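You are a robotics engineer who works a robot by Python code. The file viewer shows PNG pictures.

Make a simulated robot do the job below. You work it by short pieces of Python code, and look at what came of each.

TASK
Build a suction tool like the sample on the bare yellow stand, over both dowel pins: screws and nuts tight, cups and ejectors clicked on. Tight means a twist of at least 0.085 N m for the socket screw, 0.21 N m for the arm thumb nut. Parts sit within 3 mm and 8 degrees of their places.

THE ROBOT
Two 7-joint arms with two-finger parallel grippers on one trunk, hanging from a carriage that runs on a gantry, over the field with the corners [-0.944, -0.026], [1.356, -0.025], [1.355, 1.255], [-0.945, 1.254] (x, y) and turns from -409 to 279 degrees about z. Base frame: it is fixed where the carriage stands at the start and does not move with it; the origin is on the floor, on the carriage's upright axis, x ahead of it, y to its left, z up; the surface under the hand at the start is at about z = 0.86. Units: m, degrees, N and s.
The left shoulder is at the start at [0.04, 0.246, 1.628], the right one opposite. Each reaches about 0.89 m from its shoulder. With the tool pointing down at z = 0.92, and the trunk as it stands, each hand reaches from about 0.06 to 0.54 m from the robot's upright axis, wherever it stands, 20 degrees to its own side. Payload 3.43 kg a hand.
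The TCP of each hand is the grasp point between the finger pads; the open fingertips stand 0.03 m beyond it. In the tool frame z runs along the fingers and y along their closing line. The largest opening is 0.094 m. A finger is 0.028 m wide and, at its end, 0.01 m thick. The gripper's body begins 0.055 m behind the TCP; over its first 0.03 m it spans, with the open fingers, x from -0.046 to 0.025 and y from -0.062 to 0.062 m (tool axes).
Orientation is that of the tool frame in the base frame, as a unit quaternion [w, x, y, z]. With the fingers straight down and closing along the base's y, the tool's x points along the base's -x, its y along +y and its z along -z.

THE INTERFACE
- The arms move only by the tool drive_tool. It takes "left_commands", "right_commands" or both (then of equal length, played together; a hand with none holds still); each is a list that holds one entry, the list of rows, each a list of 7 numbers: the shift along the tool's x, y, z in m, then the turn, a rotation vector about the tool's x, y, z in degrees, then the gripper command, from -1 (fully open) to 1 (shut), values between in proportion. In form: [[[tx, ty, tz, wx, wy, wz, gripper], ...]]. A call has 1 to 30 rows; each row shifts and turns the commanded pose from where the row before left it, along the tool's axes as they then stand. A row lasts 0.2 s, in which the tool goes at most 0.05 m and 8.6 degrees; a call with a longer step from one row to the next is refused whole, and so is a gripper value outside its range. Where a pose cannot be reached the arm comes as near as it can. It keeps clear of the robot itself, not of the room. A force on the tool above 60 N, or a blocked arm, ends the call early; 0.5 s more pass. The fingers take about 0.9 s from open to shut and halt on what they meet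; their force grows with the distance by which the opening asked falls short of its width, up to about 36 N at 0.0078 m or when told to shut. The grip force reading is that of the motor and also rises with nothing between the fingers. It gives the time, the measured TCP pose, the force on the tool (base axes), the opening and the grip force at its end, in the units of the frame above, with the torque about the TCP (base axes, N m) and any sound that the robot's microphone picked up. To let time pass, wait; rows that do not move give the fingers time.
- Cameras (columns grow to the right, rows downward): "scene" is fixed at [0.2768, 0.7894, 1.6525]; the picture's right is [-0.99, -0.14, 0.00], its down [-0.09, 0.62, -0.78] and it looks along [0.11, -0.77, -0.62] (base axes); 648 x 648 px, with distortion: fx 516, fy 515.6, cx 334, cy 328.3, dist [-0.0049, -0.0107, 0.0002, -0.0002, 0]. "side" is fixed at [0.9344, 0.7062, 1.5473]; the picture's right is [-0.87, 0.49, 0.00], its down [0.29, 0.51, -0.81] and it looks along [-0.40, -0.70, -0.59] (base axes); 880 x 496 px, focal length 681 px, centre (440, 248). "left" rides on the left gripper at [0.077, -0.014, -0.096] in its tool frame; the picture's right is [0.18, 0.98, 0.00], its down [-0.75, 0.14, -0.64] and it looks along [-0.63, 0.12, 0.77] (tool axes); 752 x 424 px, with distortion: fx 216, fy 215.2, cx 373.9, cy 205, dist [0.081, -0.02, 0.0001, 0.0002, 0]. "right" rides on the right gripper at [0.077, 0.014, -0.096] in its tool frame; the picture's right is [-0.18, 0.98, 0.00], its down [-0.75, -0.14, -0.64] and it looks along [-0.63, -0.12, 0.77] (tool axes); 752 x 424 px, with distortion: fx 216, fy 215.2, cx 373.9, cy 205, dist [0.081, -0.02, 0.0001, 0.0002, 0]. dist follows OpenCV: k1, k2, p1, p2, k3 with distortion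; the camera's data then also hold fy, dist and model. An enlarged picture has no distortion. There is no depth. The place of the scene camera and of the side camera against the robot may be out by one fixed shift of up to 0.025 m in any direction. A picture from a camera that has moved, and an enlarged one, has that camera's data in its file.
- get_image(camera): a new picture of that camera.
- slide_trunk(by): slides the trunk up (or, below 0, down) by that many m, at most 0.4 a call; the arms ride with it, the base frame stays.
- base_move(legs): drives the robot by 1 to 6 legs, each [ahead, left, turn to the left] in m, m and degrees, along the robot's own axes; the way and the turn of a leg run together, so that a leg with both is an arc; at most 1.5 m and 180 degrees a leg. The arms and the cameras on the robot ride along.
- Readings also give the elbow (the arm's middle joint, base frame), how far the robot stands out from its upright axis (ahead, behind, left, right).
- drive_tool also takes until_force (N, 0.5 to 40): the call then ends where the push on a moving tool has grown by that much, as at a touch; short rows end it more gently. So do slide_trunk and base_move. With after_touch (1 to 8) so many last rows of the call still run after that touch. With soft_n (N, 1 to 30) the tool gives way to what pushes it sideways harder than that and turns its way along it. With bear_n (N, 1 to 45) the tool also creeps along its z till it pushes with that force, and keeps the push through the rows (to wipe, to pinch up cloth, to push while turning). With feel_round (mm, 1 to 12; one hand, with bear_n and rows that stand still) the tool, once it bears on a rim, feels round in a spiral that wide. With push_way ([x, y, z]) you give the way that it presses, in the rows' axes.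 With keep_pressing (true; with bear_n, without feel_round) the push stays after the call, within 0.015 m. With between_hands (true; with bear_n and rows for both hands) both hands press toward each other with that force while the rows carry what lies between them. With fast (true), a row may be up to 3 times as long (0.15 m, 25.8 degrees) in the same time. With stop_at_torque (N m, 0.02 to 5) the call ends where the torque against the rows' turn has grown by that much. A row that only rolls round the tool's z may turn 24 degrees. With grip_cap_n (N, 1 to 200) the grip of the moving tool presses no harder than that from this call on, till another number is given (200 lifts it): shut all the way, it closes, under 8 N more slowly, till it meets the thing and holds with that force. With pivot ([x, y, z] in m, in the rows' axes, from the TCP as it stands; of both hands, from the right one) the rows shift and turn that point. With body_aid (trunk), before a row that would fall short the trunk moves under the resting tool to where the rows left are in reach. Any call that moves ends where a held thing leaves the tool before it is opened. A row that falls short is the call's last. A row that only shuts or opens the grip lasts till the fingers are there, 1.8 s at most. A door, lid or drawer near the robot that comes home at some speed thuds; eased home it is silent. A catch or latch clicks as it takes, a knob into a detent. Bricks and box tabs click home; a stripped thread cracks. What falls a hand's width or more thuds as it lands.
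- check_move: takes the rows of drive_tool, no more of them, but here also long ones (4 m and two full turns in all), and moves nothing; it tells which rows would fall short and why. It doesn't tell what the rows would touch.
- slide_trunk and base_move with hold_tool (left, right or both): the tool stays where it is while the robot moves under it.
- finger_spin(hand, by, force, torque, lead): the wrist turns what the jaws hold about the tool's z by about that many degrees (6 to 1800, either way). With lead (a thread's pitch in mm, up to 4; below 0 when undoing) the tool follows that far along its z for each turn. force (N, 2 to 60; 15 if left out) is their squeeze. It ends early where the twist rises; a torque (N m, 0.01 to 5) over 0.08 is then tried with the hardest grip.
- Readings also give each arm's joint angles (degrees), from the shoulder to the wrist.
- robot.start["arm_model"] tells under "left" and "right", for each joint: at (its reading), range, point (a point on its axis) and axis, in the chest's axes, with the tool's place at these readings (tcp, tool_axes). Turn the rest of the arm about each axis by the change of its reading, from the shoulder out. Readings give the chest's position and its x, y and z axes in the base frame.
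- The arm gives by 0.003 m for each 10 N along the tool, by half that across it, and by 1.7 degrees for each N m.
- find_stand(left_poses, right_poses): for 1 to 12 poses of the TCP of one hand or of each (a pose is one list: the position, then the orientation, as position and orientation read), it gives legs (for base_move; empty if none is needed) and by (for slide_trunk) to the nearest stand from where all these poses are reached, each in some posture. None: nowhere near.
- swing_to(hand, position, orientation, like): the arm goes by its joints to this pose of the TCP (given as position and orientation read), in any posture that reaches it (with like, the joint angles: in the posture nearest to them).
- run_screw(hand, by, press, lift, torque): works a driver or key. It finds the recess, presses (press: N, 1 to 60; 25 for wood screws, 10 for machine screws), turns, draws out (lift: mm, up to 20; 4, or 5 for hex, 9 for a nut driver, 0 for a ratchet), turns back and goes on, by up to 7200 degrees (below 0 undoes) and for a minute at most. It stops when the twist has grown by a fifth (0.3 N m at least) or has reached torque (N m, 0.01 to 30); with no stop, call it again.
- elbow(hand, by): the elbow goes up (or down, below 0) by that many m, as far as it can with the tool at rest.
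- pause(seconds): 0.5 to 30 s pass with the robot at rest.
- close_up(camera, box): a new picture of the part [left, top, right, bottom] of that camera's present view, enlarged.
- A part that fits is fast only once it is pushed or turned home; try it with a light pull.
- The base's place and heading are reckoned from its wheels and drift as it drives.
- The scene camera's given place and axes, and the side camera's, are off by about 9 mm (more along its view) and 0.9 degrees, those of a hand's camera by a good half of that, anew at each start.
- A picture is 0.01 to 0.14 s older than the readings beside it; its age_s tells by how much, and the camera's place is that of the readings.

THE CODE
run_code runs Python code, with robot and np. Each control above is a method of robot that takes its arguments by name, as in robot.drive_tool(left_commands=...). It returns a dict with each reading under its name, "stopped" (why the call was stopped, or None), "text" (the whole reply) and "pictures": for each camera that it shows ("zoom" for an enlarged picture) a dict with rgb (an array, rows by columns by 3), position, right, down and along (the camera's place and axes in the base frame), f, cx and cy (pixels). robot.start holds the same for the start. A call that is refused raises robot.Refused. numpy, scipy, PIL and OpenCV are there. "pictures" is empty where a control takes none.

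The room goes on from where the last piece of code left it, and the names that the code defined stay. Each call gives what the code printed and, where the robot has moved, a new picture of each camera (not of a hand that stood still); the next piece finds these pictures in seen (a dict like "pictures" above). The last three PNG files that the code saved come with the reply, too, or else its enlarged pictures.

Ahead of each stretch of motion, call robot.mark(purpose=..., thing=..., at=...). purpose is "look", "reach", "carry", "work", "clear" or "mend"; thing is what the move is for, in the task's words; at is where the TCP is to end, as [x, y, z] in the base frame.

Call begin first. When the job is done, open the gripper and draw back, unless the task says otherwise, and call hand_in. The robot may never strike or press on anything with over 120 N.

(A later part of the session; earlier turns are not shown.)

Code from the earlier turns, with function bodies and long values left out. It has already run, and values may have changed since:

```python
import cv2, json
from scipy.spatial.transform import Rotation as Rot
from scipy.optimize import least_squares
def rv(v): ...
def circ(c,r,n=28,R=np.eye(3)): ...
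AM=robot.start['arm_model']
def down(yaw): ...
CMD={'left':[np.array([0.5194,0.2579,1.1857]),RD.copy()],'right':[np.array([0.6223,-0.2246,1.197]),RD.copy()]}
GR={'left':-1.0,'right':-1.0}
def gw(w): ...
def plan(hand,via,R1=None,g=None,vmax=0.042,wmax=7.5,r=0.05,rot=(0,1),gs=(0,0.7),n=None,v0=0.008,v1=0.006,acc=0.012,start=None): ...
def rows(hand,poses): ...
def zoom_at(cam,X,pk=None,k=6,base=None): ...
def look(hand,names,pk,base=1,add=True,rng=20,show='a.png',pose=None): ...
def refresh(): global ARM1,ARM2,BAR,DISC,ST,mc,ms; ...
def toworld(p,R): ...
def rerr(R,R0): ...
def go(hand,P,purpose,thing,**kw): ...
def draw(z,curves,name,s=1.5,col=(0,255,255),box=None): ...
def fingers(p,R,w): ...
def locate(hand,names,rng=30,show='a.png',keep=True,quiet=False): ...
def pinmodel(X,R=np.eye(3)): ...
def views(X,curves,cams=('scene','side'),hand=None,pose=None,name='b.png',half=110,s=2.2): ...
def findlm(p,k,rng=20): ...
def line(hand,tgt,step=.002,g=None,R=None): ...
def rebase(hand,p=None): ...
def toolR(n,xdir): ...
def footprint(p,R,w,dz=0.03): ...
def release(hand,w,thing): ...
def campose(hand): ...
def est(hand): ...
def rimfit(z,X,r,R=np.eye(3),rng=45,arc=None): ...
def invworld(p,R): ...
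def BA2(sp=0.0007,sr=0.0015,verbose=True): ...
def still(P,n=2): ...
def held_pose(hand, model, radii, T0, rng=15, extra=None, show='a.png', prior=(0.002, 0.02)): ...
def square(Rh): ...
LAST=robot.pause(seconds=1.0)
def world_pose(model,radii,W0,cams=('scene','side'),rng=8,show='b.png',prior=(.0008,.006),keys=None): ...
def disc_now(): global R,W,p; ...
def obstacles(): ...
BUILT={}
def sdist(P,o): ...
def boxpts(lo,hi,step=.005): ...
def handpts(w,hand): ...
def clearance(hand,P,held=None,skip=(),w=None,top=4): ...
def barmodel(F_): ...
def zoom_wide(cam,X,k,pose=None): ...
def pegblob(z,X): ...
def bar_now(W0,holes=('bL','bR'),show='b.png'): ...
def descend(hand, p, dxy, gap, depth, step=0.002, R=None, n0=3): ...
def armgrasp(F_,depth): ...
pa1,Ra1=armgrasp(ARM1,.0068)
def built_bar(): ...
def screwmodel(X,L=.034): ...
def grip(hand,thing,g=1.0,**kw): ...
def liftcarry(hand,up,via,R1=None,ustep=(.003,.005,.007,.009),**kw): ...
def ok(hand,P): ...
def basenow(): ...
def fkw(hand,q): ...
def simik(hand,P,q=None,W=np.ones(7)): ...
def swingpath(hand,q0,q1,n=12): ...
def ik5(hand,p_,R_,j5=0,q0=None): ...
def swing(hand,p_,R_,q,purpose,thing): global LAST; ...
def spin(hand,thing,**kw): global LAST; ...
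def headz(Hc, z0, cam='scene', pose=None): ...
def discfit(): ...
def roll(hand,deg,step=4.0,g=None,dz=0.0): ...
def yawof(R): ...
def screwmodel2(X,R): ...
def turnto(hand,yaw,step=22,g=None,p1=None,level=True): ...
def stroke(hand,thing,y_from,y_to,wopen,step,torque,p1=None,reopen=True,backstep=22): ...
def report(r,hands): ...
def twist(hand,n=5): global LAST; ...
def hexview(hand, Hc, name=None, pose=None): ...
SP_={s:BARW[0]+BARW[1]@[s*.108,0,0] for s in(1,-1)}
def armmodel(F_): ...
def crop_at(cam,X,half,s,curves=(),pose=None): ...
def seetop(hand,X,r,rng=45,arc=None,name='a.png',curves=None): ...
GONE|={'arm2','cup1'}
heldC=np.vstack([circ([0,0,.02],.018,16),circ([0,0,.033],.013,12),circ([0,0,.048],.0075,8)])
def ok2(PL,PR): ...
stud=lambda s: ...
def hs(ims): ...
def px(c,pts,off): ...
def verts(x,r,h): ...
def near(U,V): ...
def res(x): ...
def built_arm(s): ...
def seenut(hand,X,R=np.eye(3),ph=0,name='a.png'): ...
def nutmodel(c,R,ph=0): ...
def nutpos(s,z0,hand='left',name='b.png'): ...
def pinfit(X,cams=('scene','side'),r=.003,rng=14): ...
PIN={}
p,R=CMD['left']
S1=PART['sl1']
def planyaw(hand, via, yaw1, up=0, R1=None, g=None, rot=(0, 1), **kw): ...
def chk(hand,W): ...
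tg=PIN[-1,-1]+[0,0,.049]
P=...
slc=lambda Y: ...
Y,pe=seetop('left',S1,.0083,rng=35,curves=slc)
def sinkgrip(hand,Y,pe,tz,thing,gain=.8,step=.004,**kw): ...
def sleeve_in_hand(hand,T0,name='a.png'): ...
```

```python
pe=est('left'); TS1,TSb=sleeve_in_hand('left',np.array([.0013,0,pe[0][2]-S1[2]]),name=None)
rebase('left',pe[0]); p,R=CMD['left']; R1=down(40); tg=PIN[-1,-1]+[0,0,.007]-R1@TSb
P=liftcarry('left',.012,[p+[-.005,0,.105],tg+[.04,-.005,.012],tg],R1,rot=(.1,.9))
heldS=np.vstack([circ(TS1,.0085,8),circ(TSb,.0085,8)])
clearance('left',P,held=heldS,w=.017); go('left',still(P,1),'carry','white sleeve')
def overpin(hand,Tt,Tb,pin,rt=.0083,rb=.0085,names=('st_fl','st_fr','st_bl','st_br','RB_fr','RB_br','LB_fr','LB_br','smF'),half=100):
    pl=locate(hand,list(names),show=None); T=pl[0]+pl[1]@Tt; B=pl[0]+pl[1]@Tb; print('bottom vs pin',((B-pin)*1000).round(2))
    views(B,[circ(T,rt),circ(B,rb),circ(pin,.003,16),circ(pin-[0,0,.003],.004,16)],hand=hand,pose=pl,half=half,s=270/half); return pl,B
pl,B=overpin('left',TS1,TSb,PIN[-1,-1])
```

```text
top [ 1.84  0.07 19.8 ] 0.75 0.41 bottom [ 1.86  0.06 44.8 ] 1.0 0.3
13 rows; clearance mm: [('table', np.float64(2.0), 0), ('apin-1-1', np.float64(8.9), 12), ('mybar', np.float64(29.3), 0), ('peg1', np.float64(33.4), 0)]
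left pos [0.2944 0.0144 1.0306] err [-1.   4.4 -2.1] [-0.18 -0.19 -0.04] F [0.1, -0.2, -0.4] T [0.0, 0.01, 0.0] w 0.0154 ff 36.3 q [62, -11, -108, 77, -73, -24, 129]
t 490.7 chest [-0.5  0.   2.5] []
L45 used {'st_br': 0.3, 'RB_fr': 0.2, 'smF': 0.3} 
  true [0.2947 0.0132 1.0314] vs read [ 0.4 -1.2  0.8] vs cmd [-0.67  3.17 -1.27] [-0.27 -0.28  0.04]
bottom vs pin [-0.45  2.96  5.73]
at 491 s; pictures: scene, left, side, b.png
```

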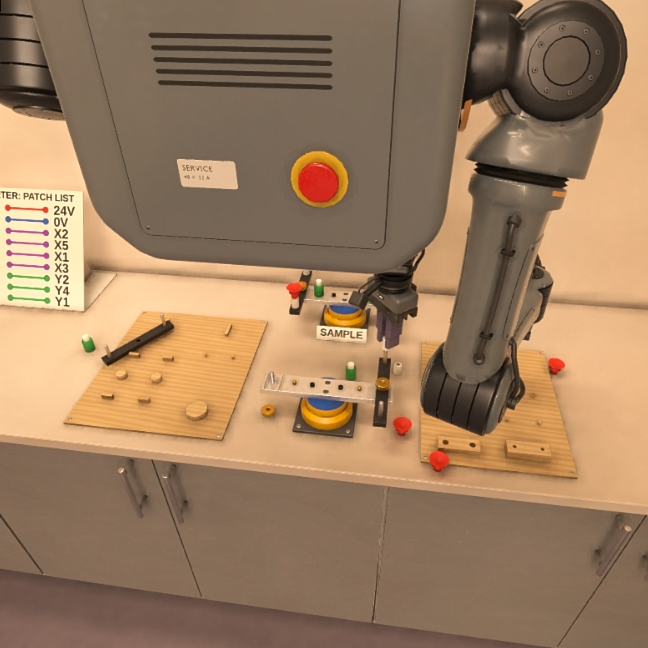

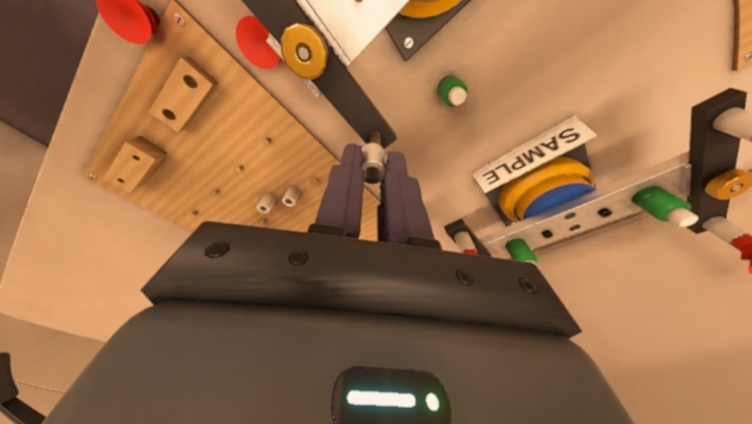

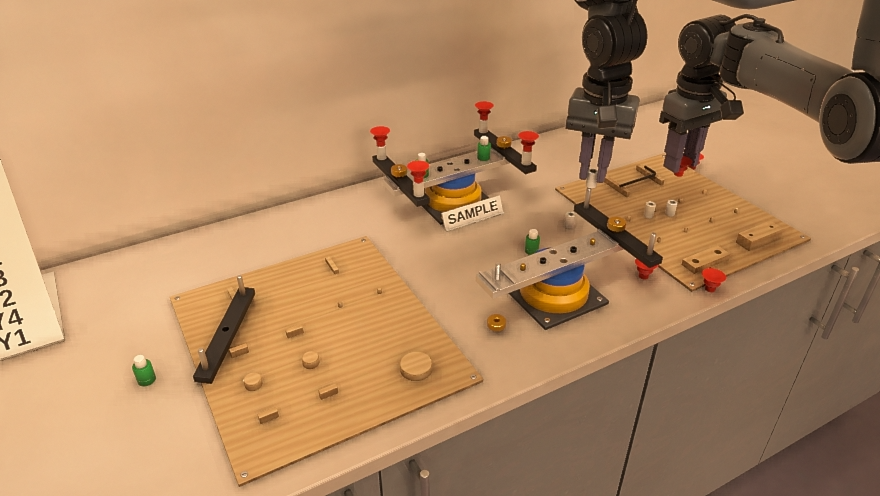

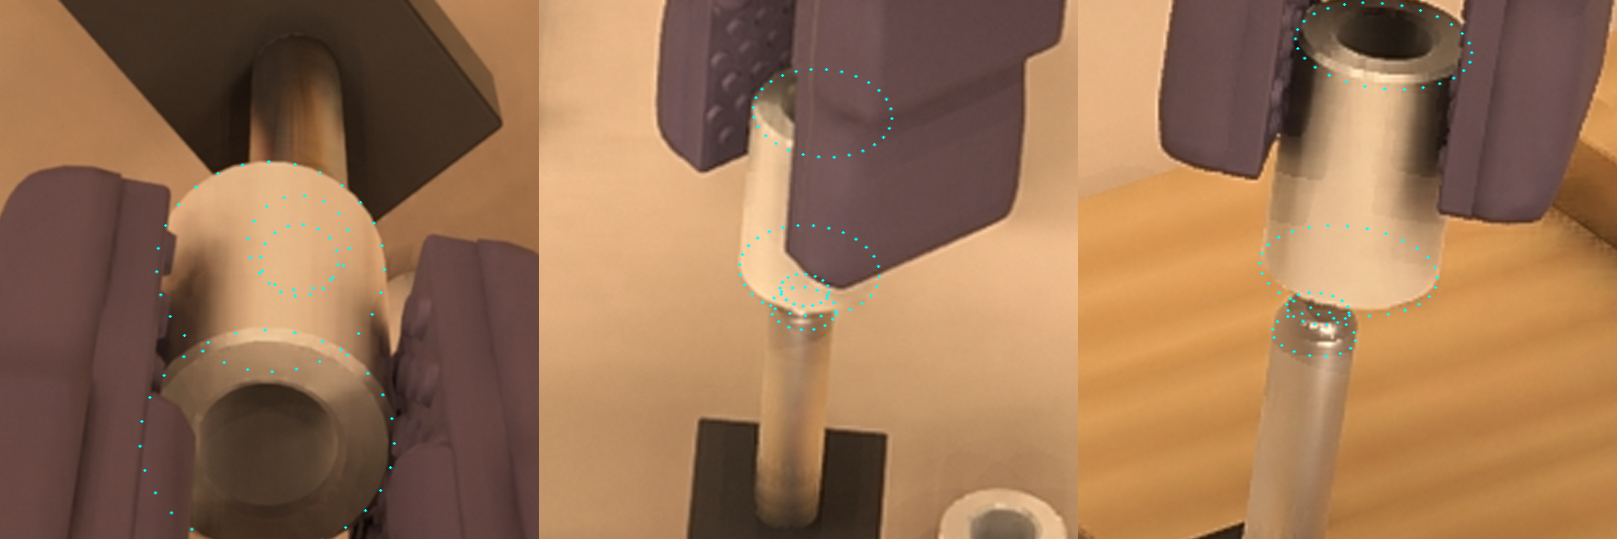

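```python
R1=(down(yawof(pl[1]))@pl[1].T)@CMD['left'][1]
def slide_on(hand,pl,dxy,gap,depth,thing,R1=None,F=5,fine=.006):
    rebase(hand,pl[0]); p,R0=CMD[hand]; R1=R0 if R1 is None else R1; d=np.r_[dxy,0]; g=GR[hand]; w=Rot.from_matrix(R1@R0.T).as_rotvec()
    z0=max(gap-.0025,0); P=[(p+(d-[0,0,z0])*i/3,rv(w*i/3)@R0,g) for i in(1,2,3)]
    z=z0
    while z<gap+depth-1e-6:
        z=min(gap+depth,z+(.002 if (z<gap+fine or z>gap+depth-.006) else .0045)); P.append((p+d-[0,0,z],R1,g))
    return go(hand,P,'carry',thing,until_force=F)
r=slide_on('left',pl,[.0004,-.0027],.0057,.037,'white sleeve',R1)
pl,B=overpin('left',TS1,TSb,PIN[-1,-1])
```

```text
left pos [0.2953 0.0095 0.99  ] err [ 0.1 -1.   1.3] [0.04 0.2  0.06] F [-2.1, 3.6, 3.2] T [0.07, 0.03, 0.03] w 0.0154 ff 35.9 q [58, -12, -110, 71, -66, -24, 123]
t 494.0 chest [-0.7  0.2  2.6] []
L46 used {'st_br': 0.1, 'RB_fr': 0.0, 'smF': 0.1} 
  true [0.296  0.0095 0.9901] vs read [0.7 0.  0.1] vs cmd [ 0.86 -0.95  1.37] [0.02 0.12 0.04]
bottom vs pin [  0.28  -0.25 -35.61]
at 494 s; pictures: scene, left, side, b.png
```

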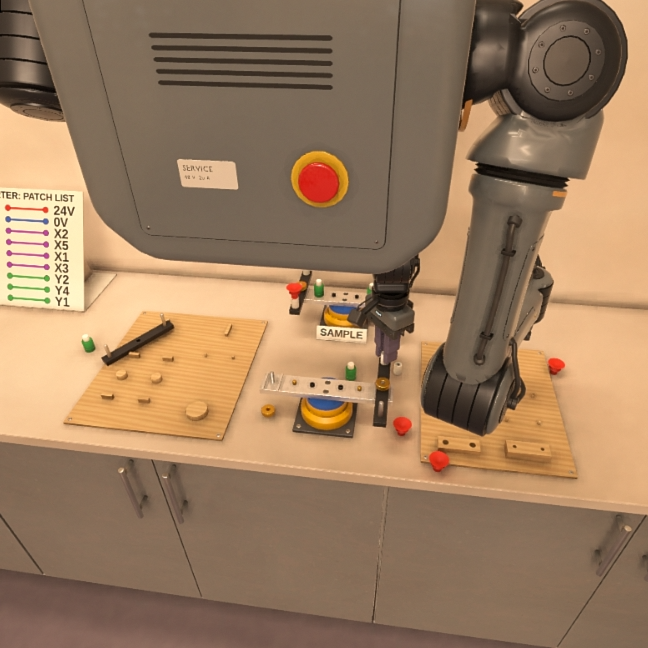

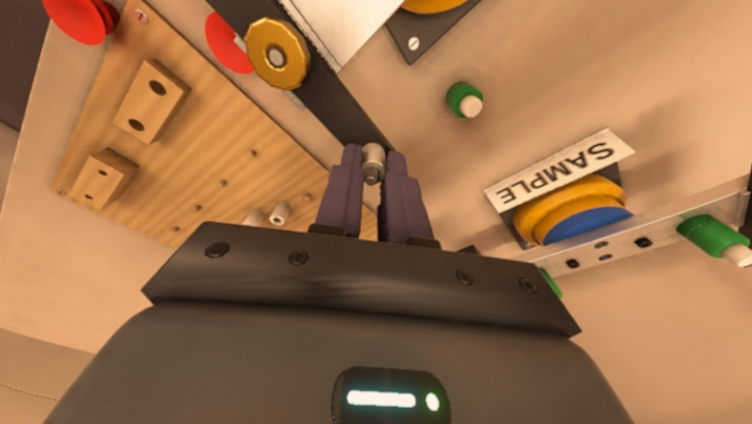

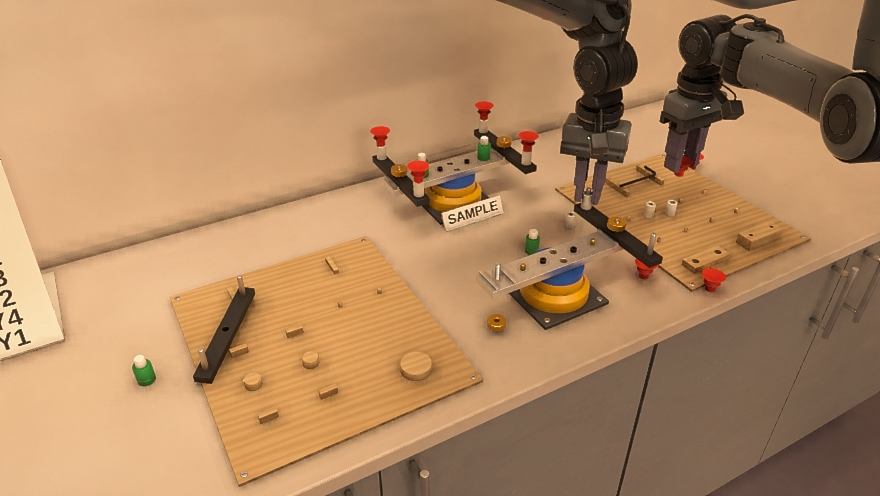

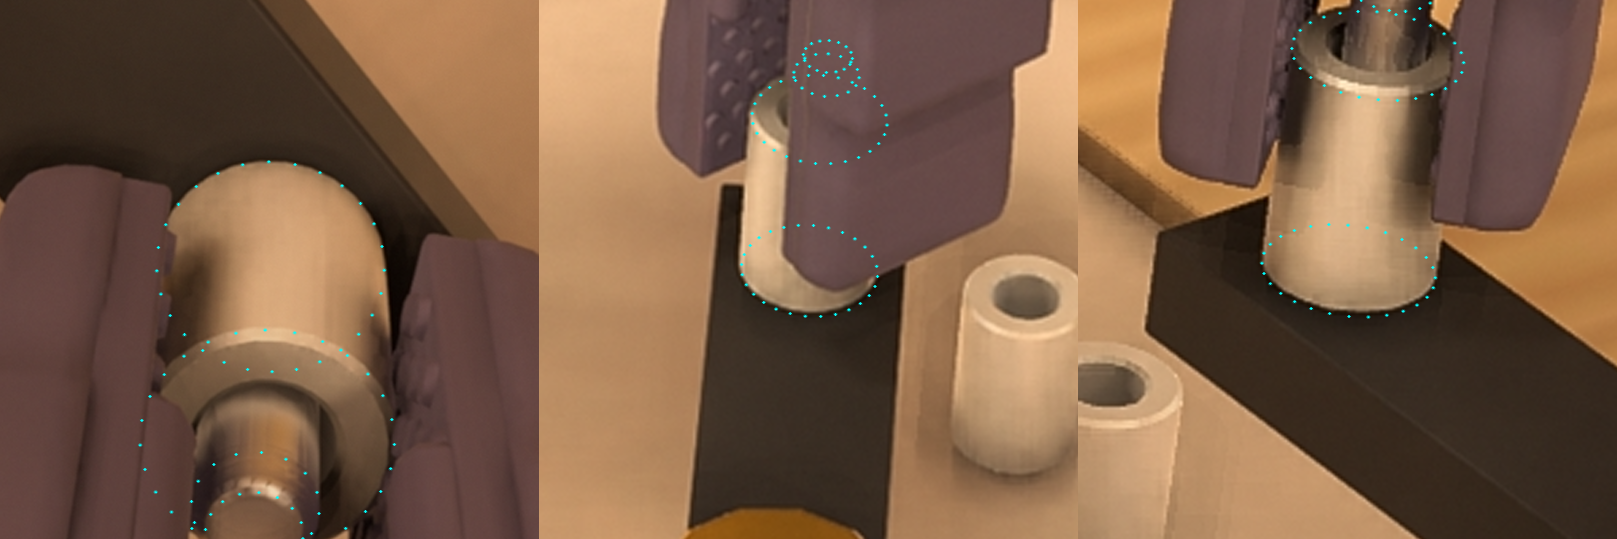

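```python
BUILT['sl-1-1']=('c',PIN[-1,-1]-[0,0,.011],.0085,.025)
rebase('left',pl[0]); p,R=CMD['left']; g0=GR['left']; GR['left']=gw(.027)
P0=liftcarry('left',.024,[p+[.03,0,.036]],None,g=gw(.034),ustep=(.005,.009,.01)); clearance('left',P0)
qa=simik('left',P0)[-1]; print(qa.round())
n1=-Ra1[:,2]
for j5,h in((-20,.06),(0,.06),(20,.06),(0,.03)):
    qb,e=ik5('left',pa1+n1*h,Ra1,j5,q0=[0,40,-45,80,j5,-60,0]); SPth=swingpath('left',qa,qb,24)
    sv=CMD['left']; CMD['left']=[P0[-1][0],P0[-1][1]]
    print(j5,qb.round(),round(e,1)); clearance('left',SPth,w=.034); CMD['left']=sv
    print(np.array([np.r_[s[0],np.degrees(np.arccos(-s[1][2,2]))/100] for s in SPth[2::3]]).round(3).T)
P=liftcarry('left',.024,[p+[.04,0,.04],np.array([.62,0,1.02]),pa1+n1*.09,pa1+n1*.022],Ra1,g=gw(.034),ustep=(.005,.009,.01)); print(simik('left',P)[::3].round())
GR['left']=g0
```

```text
6 rows; clearance mm: [('sl-1-1', np.float64(4.6), 0), ('apin-1-1', np.float64(9.0), 0), ('myarm-1', np.float64(17.6), 0), ('nut-1', np.float64(33.0), 0)]
[  62.   -5. -108.   83.  -71.  -26.  128.]
-20 [  81.   57. -146.   89.  -23.   -6.   86.] 0.1
24 rows; clearance mm: [('arm1p-1', np.float64(10.7), 20), ('apin-1-1', np.float64(13.6), 0), ('smcup11', np.float64(18.6), 9), ('sl-1-1', np.float64(21.3), 0)]
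[[ 0.393  0.464  0.538  0.612  0.684  0.753  0.817  0.872]
 [-0.028 -0.059 -0.083 -0.096 -0.101 -0.095 -0.08  -0.056]
 [ 0.998  0.978  0.964  0.956  0.954  0.955  0.959  0.965]
 [ 0.015  0.028  0.035  0.038  0.035  0.029  0.027  0.037]]
0 [  81.   57. -146.   89.  -23.   -6.   86.] 0.6
24 rows; clearance mm: [('arm1p-1', np.float64(10.4), 20), ('apin-1-1', np.float64(13.6), 0), ('smcup11', np.float64(18.5), 9), ('sl-1-1', np.float64(21.3), 0)]
[[ 0.393  0.464  0.537  0.612  0.684  0.753  0.817  0.872]
 [-0.028 -0.059 -0.082 -0.096 -0.101 -0.095 -0.08  -0.056]
 [ 0.998  0.977  0.964  0.956  0.953  0.955  0.959  0.965]
 [ 0.015  0.028  0.035  0.037  0.034  0.029  0.027  0.038]]
20 [  1.  -5.  35.  89.  20. -83. -91.] 0.0
24 rows; clearance mm: [('wall', np.float64(-27.4), 15), ('apin-1-1', np.float64(27.8), 0), ('arm1p-1', np.float64(31.5), 22), ('sl-1-1', np.float64(35.7), 0)]
[[ 0.196  0.137  0.163  0.268  0.425  0.599  0.756  0.872]
 [-0.005 -0.078 -0.188 -0.292 -0.348 -0.326 -0.222 -0.056]
 [ 1.102  1.195  1.261  1.27   1.219  1.129  1.034  0.965]
 [ 0.244  0.429  0.537  0.552  0.481  0.35   0.191  0.037]]
0 [  75.   53. -146.   83.  -19.   -4.   88.] 0.5
24 rows; clearance mm: [('arm1p-1', np.float64(0.4), 20), ('smcup11', np.float64(5.0), 8), ('apin-1-1', np.float64(12.9), 0), ('arm1', np.float64(15.8), 20)]
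[[ 0.388  0.454  0.525  0.597  0.67   0.741  0.809  0.872]
 [-0.024 -0.052 -0.074 -0.088 -0.094 -0.091 -0.079 -0.058]
 [ 0.994  0.969  0.95   0.937  0.93   0.928  0.93   0.935]
 [ 0.012  0.021  0.025  0.025  0.021  0.018  0.022  0.037]]
[[  59.  -11. -110.   71.  -67.  -25.  123.]
 [  61.   -8. -108.   79.  -71.  -25.  127.]
 [  63.    9. -109.   97.  -70.  -29.  130.]
 [  65.   30. -112.  110.  -62.  -33.  121.]
 [  67.   50. -116.  112.  -51.  -31.  103.]
 [  69.   63. -119.  104.  -42.  -21.   85.]
 [  65.   64. -120.   87.  -34.  -10.   75.]]
at 494 s; pictures: none, as the robot has not moved
```

```python
def ikj(hand,p_,R_,j,val,q0):
    rng=np.array(AM[hand]['range'])
    def res(q):
        t,Rt,_=fkw(hand,q); return np.r_[(t-p_)*1000,cv2.Rodrigues(Rt@R_.T)[0].ravel()*300,(q[j]-val)*.3]
    s=least_squares(res,np.array(q0,float),bounds=(rng[:,0]+1,rng[:,1]-1)); return s.x,np.linalg.norm(s.fun[:6])
for q3,h in((-95,.07),(-80,.07),(-65,.07),(-50,.07),(-65,.03)):
    qb,e=ikj('left',pa1+n1*h,Ra1,2,q3,[30,50,q3,88,-30,-45,20]); SPth=swingpath('left',qa,qb,24)
    sv=CMD['left']; CMD['left']=[P0[-1][0],P0[-1][1]]
    print(q3,qb.round(),round(e,1),fkw('left',qb)[2][3].round(2)); clearance('left',SPth,w=.034); CMD['left']=sv
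    print(np.array([np.r_[s[0],np.degrees(np.arccos(-s[1][2,2]))/100] for s in SPth[2::3]]).round(3).T)
```

```text
-95 [ 49.  68. -95.  89. -42. -15.  69.] 0.0 [0.96 0.15 1.44]
24 rows; clearance mm: [('smcup11', np.float64(13.5), 9), ('apin-1-1', np.float64(14.2), 0), ('sl-1-1', np.float64(20.9), 0), ('arm1p-1', np.float64(23.5), 21)]
[[ 0.377  0.433  0.495  0.563  0.635  0.712  0.791  0.872]
 [-0.015 -0.036 -0.053 -0.065 -0.071 -0.072 -0.067 -0.055]
 [ 1.004  0.984  0.968  0.956  0.95   0.95   0.958  0.975]
 [ 0.033  0.054  0.066  0.068  0.061  0.046  0.028  0.037]]
-80 [ 38.  68. -80.  88. -46. -17.  66.] 0.0 [0.96 0.16 1.43]
24 rows; clearance mm: [('smcup11', np.float64(12.1), 9), ('apin-1-1', np.float64(14.3), 0), ('sl-1-1', np.float64(21.0), 1), ('arm1p-1', np.float64(25.2), 21)]
[[ 0.368  0.418  0.476  0.542  0.616  0.697  0.783  0.872]
 [-0.009 -0.026 -0.042 -0.054 -0.062 -0.065 -0.063 -0.055]
 [ 1.006  0.986  0.969  0.955  0.947  0.946  0.955  0.975]
 [ 0.047  0.079  0.097  0.101  0.092  0.07   0.04   0.037]]
-65 [ 27.  67. -65.  88. -49. -20.  62.] 0.0 [0.96 0.18 1.41]
24 rows; clearance mm: [('apin-1-1', np.float64(13.8), 0), ('smcup11', np.float64(15.9), 10), ('sl-1-1', np.float64(20.4), 1), ('arm1p-1', np.float64(28.0), 21)]
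[[ 0.359  0.402  0.456  0.522  0.599  0.685  0.777  0.872]
 [-0.003 -0.018 -0.033 -0.046 -0.055 -0.059 -0.059 -0.055]
 [ 1.008  0.99   0.972  0.956  0.946  0.943  0.952  0.975]
 [ 0.062  0.103  0.127  0.133  0.121  0.093  0.053  0.037]]
-50 [ 17.  64. -50.  87. -53. -23.  58.] 0.0 [0.95 0.19 1.39]
24 rows; clearance mm: [('apin-1-1', np.float64(14.2), 1), ('smcup11', np.float64(18.3), 11), ('sl-1-1', np.float64(20.1), 2), ('arm1p-1', np.float64(29.8), 22)]
[[ 0.349  0.385  0.435  0.501  0.581  0.673  0.772  0.872]
 [ 0.002 -0.011 -0.026 -0.041 -0.051 -0.056 -0.057 -0.055]
 [ 1.012  0.995  0.977  0.96   0.946  0.942  0.95   0.975]
 [ 0.075  0.127  0.156  0.163  0.148  0.113  0.063  0.037]]
-65 [ 25.  61. -65.  79. -46. -19.  57.] 0.0 [0.94 0.17 1.38]
24 rows; clearance mm: [('smcup11', np.float64(8.3), 10), ('arm1', np.float64(12.1), 22), ('apin-1-1', np.float64(12.4), 1), ('LB', np.float64(16.4), 18)]
[[ 0.354  0.394  0.445  0.51   0.587  0.675  0.771  0.872]
 [-0.004 -0.02  -0.036 -0.05  -0.06  -0.064 -0.063 -0.058]
 [ 1.006  0.985  0.963  0.942  0.926  0.917  0.919  0.935]
 [ 0.063  0.105  0.13   0.136  0.125  0.096  0.055  0.037]]
at 494 s; pictures: none, as the robot has not moved
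```

```python
g0=GR['left']; GR['left']=gw(.027)
for A_ in([.56,.02,1.04],[.62,.02,1.04]):
    P0=liftcarry('left',.024,[p+[.04,0,.042],np.array(A_)],None,g=gw(.034),ustep=(.005,.009,.01),v1=.015); clearance('left',P0)
    qa=simik('left',P0)[-1]; print('A',A_,qa.round())
    for q3,h in((-45,.07),(-25,.07),(-5,.07)):
        qb,e=ikj('left',pa1+n1*h,Ra1,2,q3,[10,40,q3,88,-40,-45,20]); SPth=swingpath('left',qa,qb,24)
        sv=CMD['left']; CMD['left']=[P0[-1][0],P0[-1][1]]
        print(q3,qb.round(),round(e,1),fkw('left',qb)[2][3].round(2)); clearance('left',SPth,w=.034); CMD['left']=sv
        print(np.array([np.r_[s[0],np.degrees(np.arccos(-s[1][2,2]))/100] for s in SPth[2::3]]).round(3).T)
GR['left']=g0
```

```text
12 rows; clearance mm: [('sl-1-1', np.float64(4.6), 0), ('apin-1-1', np.float64(8.7), 3), ('myarm-1', np.float64(17.6), 0), ('nut-1', np.float64(33.0), 0)]
A [0.56, 0.02, 1.04] [  67.   34. -113.  115.  -64.  -32.  117.]
-45 [ 14.  63. -45.  87. -55. -25.  56.] 0.0 [0.95 0.2  1.38]
24 rows; clearance mm: [('arm1p-1', np.float64(32.6), 21), ('arm1', np.float64(58.7), 21), ('arm1p1', np.float64(62.2), 23), ('stud1', np.float64(66.9), 1)]
[[ 0.555  0.564  0.587  0.624  0.673  0.732  0.8    0.872]
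 [ 0.005 -0.012 -0.029 -0.044 -0.055 -0.061 -0.06  -0.055]
 [ 1.031  1.02   1.009  0.996  0.985  0.976  0.972  0.975]
 [ 0.042  0.069  0.084  0.089  0.082  0.066  0.046  0.037]]
-25 [  3.  56. -25.  85. -61. -32.  48.] 0.0 [0.93 0.22 1.35]
24 rows; clearance mm: [('arm1p-1', np.float64(29.4), 21), ('arm1', np.float64(60.2), 21), ('arm1p1', np.float64(62.2), 23), ('stud1', np.float64(66.4), 1)]
[[ 5.420e-01  5.420e-01  5.610e-01  5.980e-01  6.510e-01  7.160e-01
   7.910e-01  8.720e-01]
 [ 1.000e-03 -2.200e-02 -4.400e-02 -6.300e-02 -7.500e-02 -7.800e-02
  -7.100e-02 -5.500e-02]
 [ 1.035e+00  1.028e+00  1.019e+00  1.007e+00  9.940e-01  9.820e-01
   9.750e-01  9.750e-01]
 [ 5.100e-02  8.500e-02  1.040e-01  1.100e-01  1.020e-01  8.300e-02
   5.700e-02  3.700e-02]]
-5 [ -4.  45.  -5.  83. -68. -43.  38.] 0.0 [0.9  0.25 1.3 ]
24 rows; clearance mm: [('smcup11', np.float64(29.8), 10), ('arm1p-1', np.float64(31.5), 21), ('arm1p1', np.float64(62.2), 23), ('arm1', np.float64(63.4), 23)]
[[ 0.525  0.514  0.527  0.563  0.621  0.695  0.78   0.872]
 [-0.008 -0.041 -0.073 -0.099 -0.114 -0.113 -0.093 -0.055]
 [ 1.042  1.044  1.041  1.032  1.017  1.     0.984  0.975]
 [ 0.063  0.107  0.133  0.142  0.133  0.109  0.074  0.037]]
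13 rows; clearance mm: [('sl-1-1', np.float64(4.6), 0), ('apin-1-1', np.float64(8.6), 3), ('myarm-1', np.float64(17.6), 0), ('nut-1', np.float64(33.0), 0)]
A [0.62, 0.02, 1.04] [  68.   45. -115.  118.  -59.  -32.  107.]
-45 [ 14.  63. -45.  87. -55. -25.  56.] 0.0 [0.95 0.2  1.38]
24 rows; clearance mm: [('arm1p-1', np.float64(34.3), 20), ('arm1', np.float64(62.0), 21), ('arm1p1', np.float64(62.2), 23), ('LB', np.float64(77.9), 23)]
[[ 0.615  0.622  0.64   0.669  0.709  0.757  0.812  0.872]
 [ 0.002 -0.016 -0.033 -0.047 -0.057 -0.062 -0.061 -0.055]
 [ 1.03   1.02   1.01   1.     0.99   0.981  0.976  0.975]
 [ 0.031  0.051  0.063  0.067  0.064  0.055  0.043  0.037]]
-25 [  3.  56. -25.  85. -61. -32.  48.] 0.0 [0.93 0.22 1.35]
24 rows; clearance mm: [('arm1p-1', np.float64(31.6), 21), ('arm1p1', np.float64(62.2), 23), ('arm1', np.float64(63.0), 22), ('LB', np.float64(78.0), 23)]
[[ 0.604  0.602  0.616  0.644  0.686  0.74   0.803  0.872]
 [-0.004 -0.028 -0.05  -0.068 -0.079 -0.081 -0.073 -0.055]
 [ 1.033  1.027  1.019  1.009  0.998  0.988  0.979  0.975]
 [ 0.04   0.067  0.083  0.089  0.085  0.073  0.054  0.037]]
-5 [ -4.  45.  -5.  83. -68. -43.  38.] 0.0 [0.9  0.25 1.3 ]
24 rows; clearance mm: [('arm1p-1', np.float64(34.7), 22), ('arm1p1', np.float64(62.2), 23), ('smcup11', np.float64(62.2), 8), ('arm1', np.float64(63.4), 23)]
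[[ 0.589  0.576  0.582  0.61   0.656  0.718  0.792  0.872]
 [-0.015 -0.05  -0.082 -0.106 -0.12  -0.117 -0.096 -0.055]
 [ 1.039  1.04   1.039  1.032  1.021  1.006  0.989  0.975]
 [ 0.053  0.092  0.118  0.128  0.123  0.104  0.074  0.037]]
at 494 s; pictures: none, as the robot has not moved
```

```python
def cup_in_hand(hand,T0,name='a.png',axis=np.array([0,0,1.])):
    I=(np.zeros(3),np.eye(3)); z=zoom_at(hand,T0+axis*.008,I); a=np.linspace(0,2*np.pi,48,endpoint=False)
    Rc=toolR(-axis,[1,0,0])
    Y,o_,e_=rimfit(z,T0,.018,Rc,rng=20,arc=np.cos(a)<-.3)
    Yb,o2,e2=rimfit(z,Y+axis*.028,.0075,Rc,rng=14,arc=np.cos(a)>.45)
    print('rim',(Y*1000).round(2),round(o_,2),round(e_,2),'stem end',(Yb*1000).round(2),round(o2,2),round(e2,2))
    if name: draw(z,[circ(Y,.018,48,Rc),circ(Y+(Yb-Y)*13/28,.013,36,Rc),circ(Yb,.0075,28,Rc)],name,s=1.3)
    return Y,Yb
TC,TCb=cup_in_hand('right',np.array([0,0,.020]))
pr=est('right'); views(pr[0]+pr[1]@TCb,[circ(pr[0]+pr[1]@TC,.018),circ(pr[0]+pr[1]@TCb,.0075)],cams=('side',),half=100,s=4)
qb,e=ikj('left',pa1+n1*.07,Ra1,2,-25,[10,40,-25,88,-40,-45,20])
sv=CMD['left']; CMD['left']=[pa1.copy(),Ra1.copy()]
q1=simik('left',[(pa1+n1*.035,Ra1,0),(pa1,Ra1,0)],qb)[-1]
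tg=SP_[1]+[0,0,.071]
P2=liftcarry('left',.02,[pa1+[-.005,0,.09],tg+[.06,-.01,.014],tg],down(90),rot=(.12,.85)); print(simik('left',P2,q1)[::3].round()); CMD['left']=sv
```

```text
rim [-0.38 -0.17 20.  ] 0.95 0.3 stem end [-0.67 -0.24 48.  ] 1.0 0.95
[[   6.   49.  -30.   71.  -52.  -31.   37.]
 [   5.   51.  -29.   75.  -54.  -31.   40.]
 [   1.   56.  -23.   92.  -65.  -35.   58.]
 [  -2.   49.  -26.  107.  -75.  -48.   90.]
 [   1.   36.  -35.  114.  -93.  -61.  129.]
 [   7.   23.  -48.  108. -104.  -69.  154.]]
at 494 s; pictures: a.png, b.png
```

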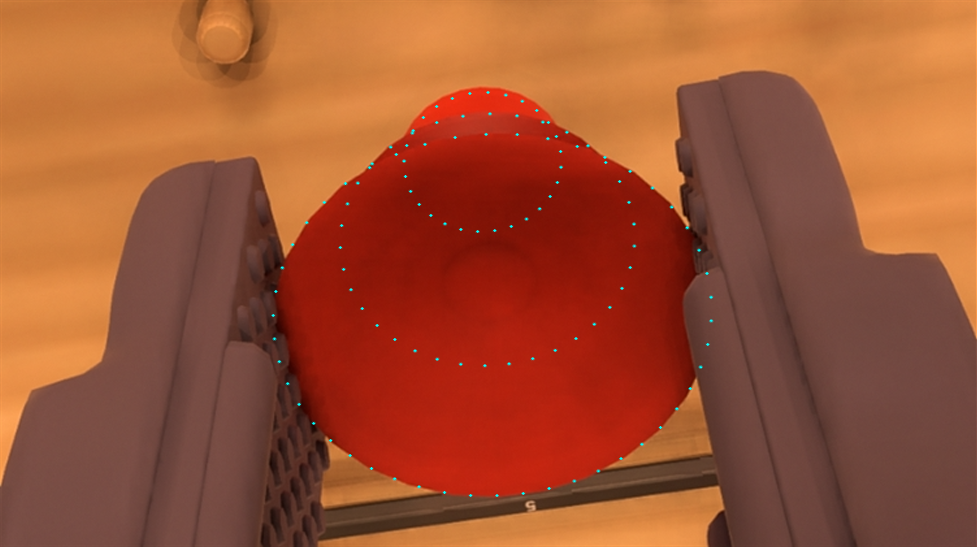

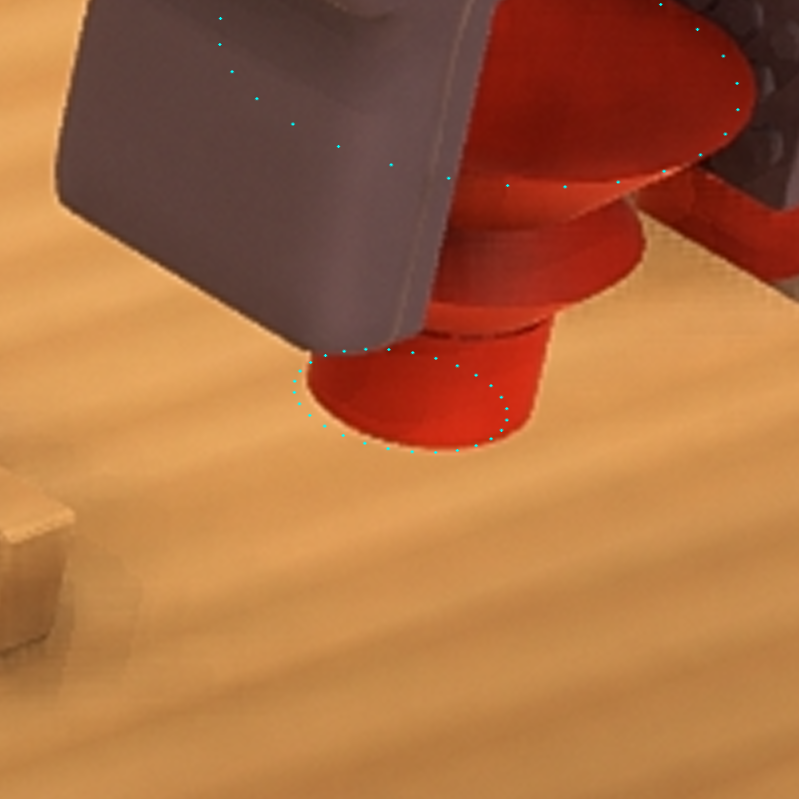

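```python
g0=GR['left']; GR['left']=gw(.027); tg=SP_[1]+[0,0,.071]
def carry_from(q):
    sv=CMD['left']; CMD['left']=[pa1.copy(),Ra1.copy()]
    q1=simik('left',[(pa1+n1*.035,Ra1,0),(pa1,Ra1,0)],q)[-1]
    P2=liftcarry('left',.02,[pa1+[-.005,0,.09],tg+[.06,-.01,.014],tg],down(90),rot=(.12,.85)); Q=simik('left',P2,q1); CMD['left']=sv
    print('   carry end',Q[-1].round(),'min j5',Q[:,4].min().round(),'j6',Q[:,5].min().round())
for A_ in([.60,.06,1.04],[.68,.08,1.04]):
    P0=liftcarry('left',.024,[p+[.04,0,.042],np.array(A_)],None,g=gw(.034),ustep=(.005,.009,.01),v1=.015)
    qa=simik('left',P0)[-1]; print('A',A_,qa.round()); q0=[-4,45,-5,83,-68,-43,38]
    for q3 in(5,15,22,28):
        qb,e=ikj('left',pa1+n1*.07,Ra1,2,q3,q0); q0=qb; SPth=swingpath('left',qa,qb,24)
        sv=CMD['left']; CMD['left']=[P0[-1][0],P0[-1][1]]
        print(q3,qb.round(),round(e,1),fkw('left',qb)[2][3].round(2),'ymin',min(s[0][1] for s in SPth).round(3),'xmin',min(s[0][0] for s in SPth).round(3)); clearance('left',SPth,w=.034); CMD['left']=sv
        carry_from(qb)
print('elbow first')
for j5 in(-40,-10):
    qe,e=ik5('left',p+[0,0,.024],R,j5,q0=[3,-5,-54,90,0,-95,0]); print(qe.round(),fkw('left',qe)[2][3].round(3),'now',LAST['left_elbow'])
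    sv=CMD['left']; CMD['left']=[p+[0,0,.024],R]; P=plan('left',[p+[.04,0,.04],np.array([.62,0,1.02]),pa1+n1*.09,pa1+n1*.07],Ra1); Q=simik('left',P,qe); CMD['left']=sv; print(Q[-1].round()); carry_from(Q[-1])
GR['left']=g0
```

```text
A [0.6, 0.06, 1.04] [  66.   42. -117.  122.  -60.  -37.  114.]
5 [ -5.  37.   5.  83. -72. -50.  31.] 0.0 [0.87 0.25 1.28] ymin -0.141 xmin 0.534
24 rows; clearance mm: [('arm1p-1', np.float64(36.7), 22), ('smcup11', np.float64(37.6), 11), ('arm1p1', np.float64(62.2), 23), ('arm1', np.float64(63.4), 23)]
   carry end [   2.   16.  -40.  105. -114.  -76.  156.] min j5 -115.0 j6 -76.0
15 [ -5.  29.  15.  82. -75. -58.  24.] 0.0 [0.83 0.26 1.25] ymin -0.176 xmin 0.514
24 rows; clearance mm: [('arm1p-1', np.float64(39.6), 22), ('smcup11', np.float64(46.4), 12), ('arm1p1', np.float64(62.2), 23), ('arm1', np.float64(63.4), 23)]
   carry end [   1.   15.  -39.  105. -116.  -77.  157.] min j5 -117.0 j6 -77.0
22 [ -4.  23.  22.  82. -75. -65.  17.] 0.0 [0.8  0.25 1.24] ymin -0.202 xmin 0.498
24 rows; clearance mm: [('arm1p-1', np.float64(42.9), 22), ('smcup11', np.float64(60.1), 6), ('arm1p1', np.float64(62.2), 23), ('arm1', np.float64(63.4), 23)]
   carry end [   1.   14.  -39.  104. -117.  -77.  157.] min j5 -118.0 j6 -78.0
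28 [ -3.  18.  28.  82. -75. -70.  10.] 0.0 [0.78 0.25 1.23] ymin -0.227 xmin 0.483
24 rows; clearance mm: [('arm1p-1', np.float64(44.7), 22), ('arm1p1', np.float64(62.2), 23), ('arm1', np.float64(63.4), 23), ('smcup11', np.float64(68.0), 5)]
   carry end [   1.   14.  -39.  104. -117.  -77.  157.] min j5 -119.0 j6 -86.0
A [0.68, 0.08, 1.04] [  67.   59. -121.  126.  -50.  -38.   96.]
5 [ -5.  37.   5.  83. -72. -50.  31.] 0.0 [0.87 0.25 1.28] ymin -0.146 xmin 0.625
24 rows; clearance mm: [('arm1p-1', np.float64(40.6), 22), ('arm1p1', np.float64(62.2), 23), ('arm1', np.float64(63.4), 23), ('LB', np.float64(78.0), 23)]
   carry end [   2.   16.  -40.  105. -114.  -76.  156.] min j5 -115.0 j6 -76.0
15 [ -5.  29.  15.  82. -75. -58.  24.] 0.0 [0.83 0.26 1.25] ymin -0.181 xmin 0.604
24 rows; clearance mm: [('arm1p-1', np.float64(43.9), 22), ('arm1p1', np.float64(62.2), 23), ('arm1', np.float64(63.4), 23), ('smcup11', np.float64(65.6), 9)]
   carry end [   1.   15.  -39.  105. -116.  -77.  157.] min j5 -117.0 j6 -77.0
22 [ -4.  23.  22.  82. -75. -65.  17.] 0.0 [0.8  0.25 1.24] ymin -0.209 xmin 0.588
24 rows; clearance mm: [('arm1p-1', np.float64(44.6), 22), ('arm1p1', np.float64(62.2), 23), ('arm1', np.float64(63.4), 23), ('smcup11', np.float64(63.7), 8)]
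   carry end [   1.   14.  -39.  104. -117.  -77.  157.] min j5 -118.0 j6 -78.0
28 [ -3.  18.  28.  82. -75. -70.  10.] 0.0 [0.78 0.25 1.23] ymin -0.233 xmin 0.572
24 rows; clearance mm: [('arm1p-1', np.float64(46.4), 22), ('arm1p1', np.float64(62.2), 23), ('arm1', np.float64(63.4), 23), ('smcup11', np.float64(67.0), 7)]
   carry end [   1.   14.  -39.  104. -117.  -77.  157.] min j5 -119.0 j6 -86.0
elbow first
[  6.  -9. -46.  82. -40. -93.  37.] [0.582 0.208 1.219] now [0.5611, -0.0119, 1.3628]
[ -1.   4.  41.  87. -53. -83. -24.]
   carry end [-23.  13. -28. 116. -28. -89.  59.] min j5 -54.0 j6 -90.0
[  4.  -7. -52.  85. -10. -93.  13.] [0.592 0.217 1.215] now [0.5611, -0.0119, 1.3628]
[ -2.  -2.  40.  91. -23. -85. -53.]
   carry end [-21.  18. -38. 117.   7. -89.  34.] min j5 -23.0 j6 -89.0
at 494 s; pictures: none, as the robot has not moved
```

```python
release('left',.027,'white sleeve')
P=liftcarry('left',.024,[p+[.012,0,.036]],None,g=gw(.034),ustep=(.005,.009,.01))
go('left',P,'clear','white sleeve')
robot.mark(purpose='reach',thing='second black arm',at=[round(float(x),4) for x in pa1])
LAST=robot.elbow(hand='left',by=-.16); report(LAST,['left']); print(LAST['left_elbow'])
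```

```text
left pos [0.2955 0.0093 0.9899] err [-0.5 -0.2 -0.2] [ 0.01 -0.06 -0.04] F [-0.25, 0.48, -0.03] T [-0.02, 0.02, 0.0] w 0.0265 ff 0.1 q [58, -12, -110, 70, -67, -25, 123]
t 495.2 chest [-0.5  0.   2.5] []
left pos [0.3076 0.0075 1.0234] err [-0.4 -2.1 -2.7] [0.19 0.13 0.06] F [0.0, -0.2, 1.4] T [0.02, 0.02, -0.01] w 0.0337 ff 0.0 q [61, -8, -107, 78, -71, -25, 127]
t 496.8 chest [-0.4  0.   2.5] []
left pos [0.3074 0.0071 1.0234] err [-0.6 -2.5 -2.7] [-0.14  0.01  0.06] F [-1.0, -0.8, 0.0] T [0.01, 0.02, -0.04] w 0.0337 ff 0.1 q [49, -6, -91, 75, -81, -40, 118]
t 498.0 chest [-0.5 -0.2  2.7] ['left hand out of reach, approached as far as the arm can: row 1']
[0.5918, 0.0123, 1.3247]
at 498 s; pictures: scene, left, side
```

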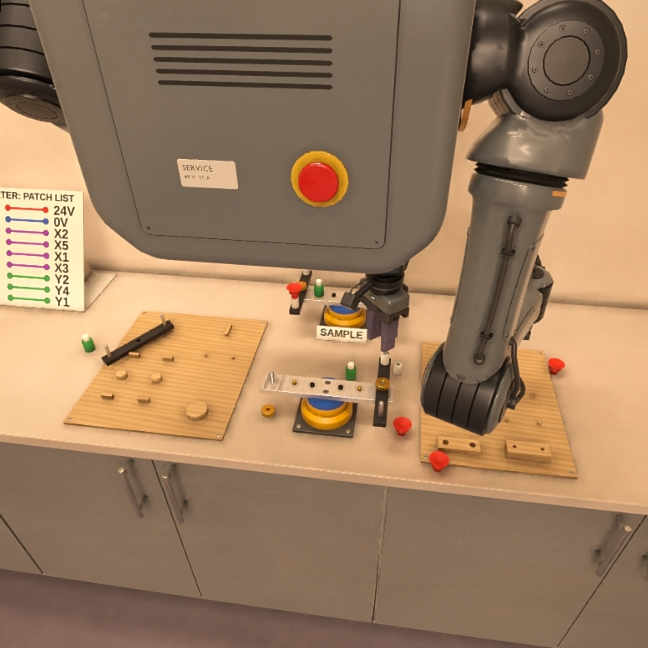

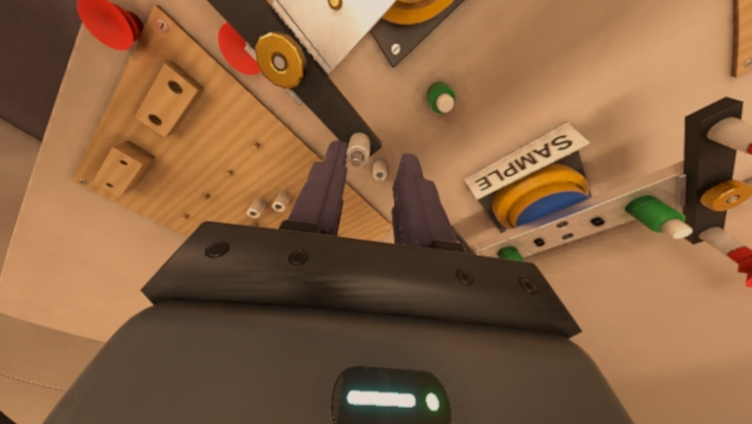

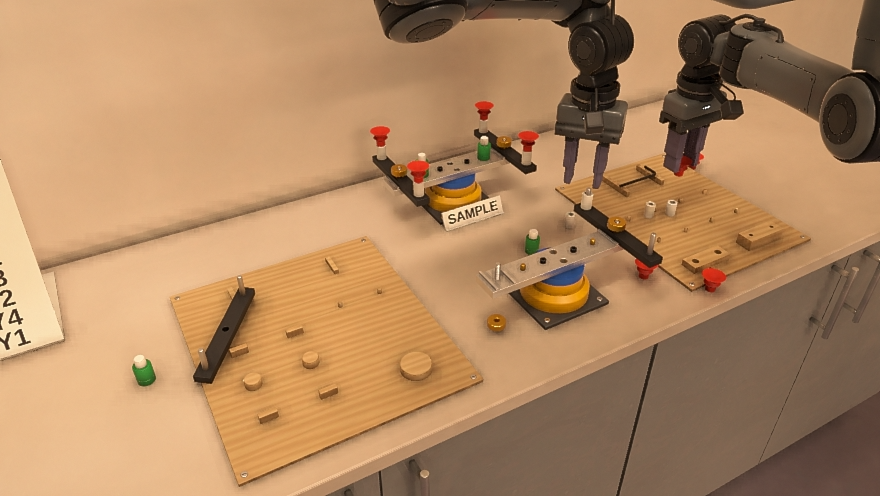

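```python
def family(hand,p_,R_,q,dirn,n=60,st=4.):
    q=np.array(q,float); out=[]; prev=None
    for i in range(n):
        t,R0,pts=fkw(hand,q); J=np.zeros((6,7))
        for j in range(7):
            d=q.copy(); d[j]+=.1; t2,R2,_=fkw(hand,d); J[:,j]=np.r_[t2-t,.3*cv2.Rodrigues(R2@R0.T)[0].ravel()]/.1
        v=np.linalg.svd(J)[2][-1]
        if prev is None: v=v*np.sign(fkw(hand,q+v*.5)[2][3][2]-pts[3][2])*dirn
        elif v@prev<0: v=-v
        prev=v; out.append(np.r_[q,pts[3]]); q=simik(hand,[(p_,R_,0)],q+v*st)[-1]
    return np.array(out)
rebase('left'); p,R=CMD['left']
for A_,Rr_ in(([.60,.02,.99],down(47)),([.66,.0,.97],down(50)),([.75,-.02,.97],down(52)),(pa1+n1*.06,Ra1)):
    P=plan('left',[p+[.06,0,.004],np.array([.55,.015,1.015]),np.array(A_)],Rr_); qa=simik('left',P)[-1]; Fm=family('left',np.array(A_),Rr_,qa,-1,n=70)
    i=Fm[:,9].argmin(); print(np.round(A_,2),'start',Fm[0,:7].round(),Fm[0,7:].round(2),'\n   lowest',Fm[i,:7].round(),Fm[i,7:].round(3),'min j5',Fm[:i+1,4].min().round(),'min q2',Fm[:i+1,1].min().round())
```

```text
[0.6  0.02 0.99] start [ 43.  44. -90. 108. -65. -41. 101.] [0.87 0.08 1.35] 
   lowest [  -3.    2.   -3.   95. -130.  -87.   90.] [0.672 0.25  1.206] min j5 -130.0 min q2 2.0
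[0.66 0.   0.97] start [ 42.  51. -89. 103. -57. -36.  91.] [0.9  0.1  1.37] 
   lowest [-14.   5.   8. 101. -73. -83.  26.] [0.694 0.311 1.211] min j5 -84.0 min q2 5.0
[ 0.75 -0.02  0.97] start [ 42.  60. -88.  99. -51. -28.  81.] [0.94 0.13 1.4 ] 
   lowest [ -9.   1.  26.  96. -69. -85.   5.] [0.678 0.289 1.207] min j5 -85.0 min q2 1.0
[ 0.87 -0.06  0.97] start [ 43.  67. -88.  87. -43. -15.  67.] [0.96 0.15 1.43] 
   lowest [ -2.  -3.  38.  90. -12. -84. -62.] [0.664 0.247 1.206] min j5 -71.0 min q2 -3.0
at 498 s; pictures: none, as the robot has not moved
```

```python
PL=plan('left',[p+[.06,0,.004],np.array([.60,.0,1.02]),pa1+n1*.085+[-.05,.008,.015],pa1+n1*.06],Ra1,vmax=.045)
pr=est('right'); CMD['right']=[pr[0],pr[1]]
Rr_=down(90); tgR=PIN[-1,-1]+[0,0,.006]-Rr_@TCb
PR=[(pr[0],pr[1],1.0)]*3+plan('right',[pr[0]+[.05,0,.045],tgR+[-.04,0,.014],tgR],Rr_,vmax=.03)
clearance('left',PL); clearance('right',PR,held=heldC,w=.034); print(simik('right',PR)[::3].round()); ok2(PL,PR)
```

```text
16 rows; clearance mm: [('apin-1-1', np.float64(13.8), 0), ('sl-1-1', np.float64(24.1), 0), ('nut-1', np.float64(47.8), 0), ('myarm-1', np.float64(49.1), 0)]
13 rows; clearance mm: [('apin-1-1', np.float64(7.3), 12), ('sl-1-1', np.float64(17.0), 12), ('myarm-1', np.float64(42.0), 12), ('sl4', np.float64(47.5), 0)]
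[[-18.  -6.  22. 108. -25. -89.   3.]
 [-18.  -7.  21. 110. -25. -90.   3.]
 [-22.  -6.  10. 118. -24. -96.  13.]
 [-22.  -0.  -7. 119. -22. -98.  29.]
 [-18.   4. -19. 115. -21. -97.  40.]]
16 every row is in reach
at 498 s; pictures: scene, side
```

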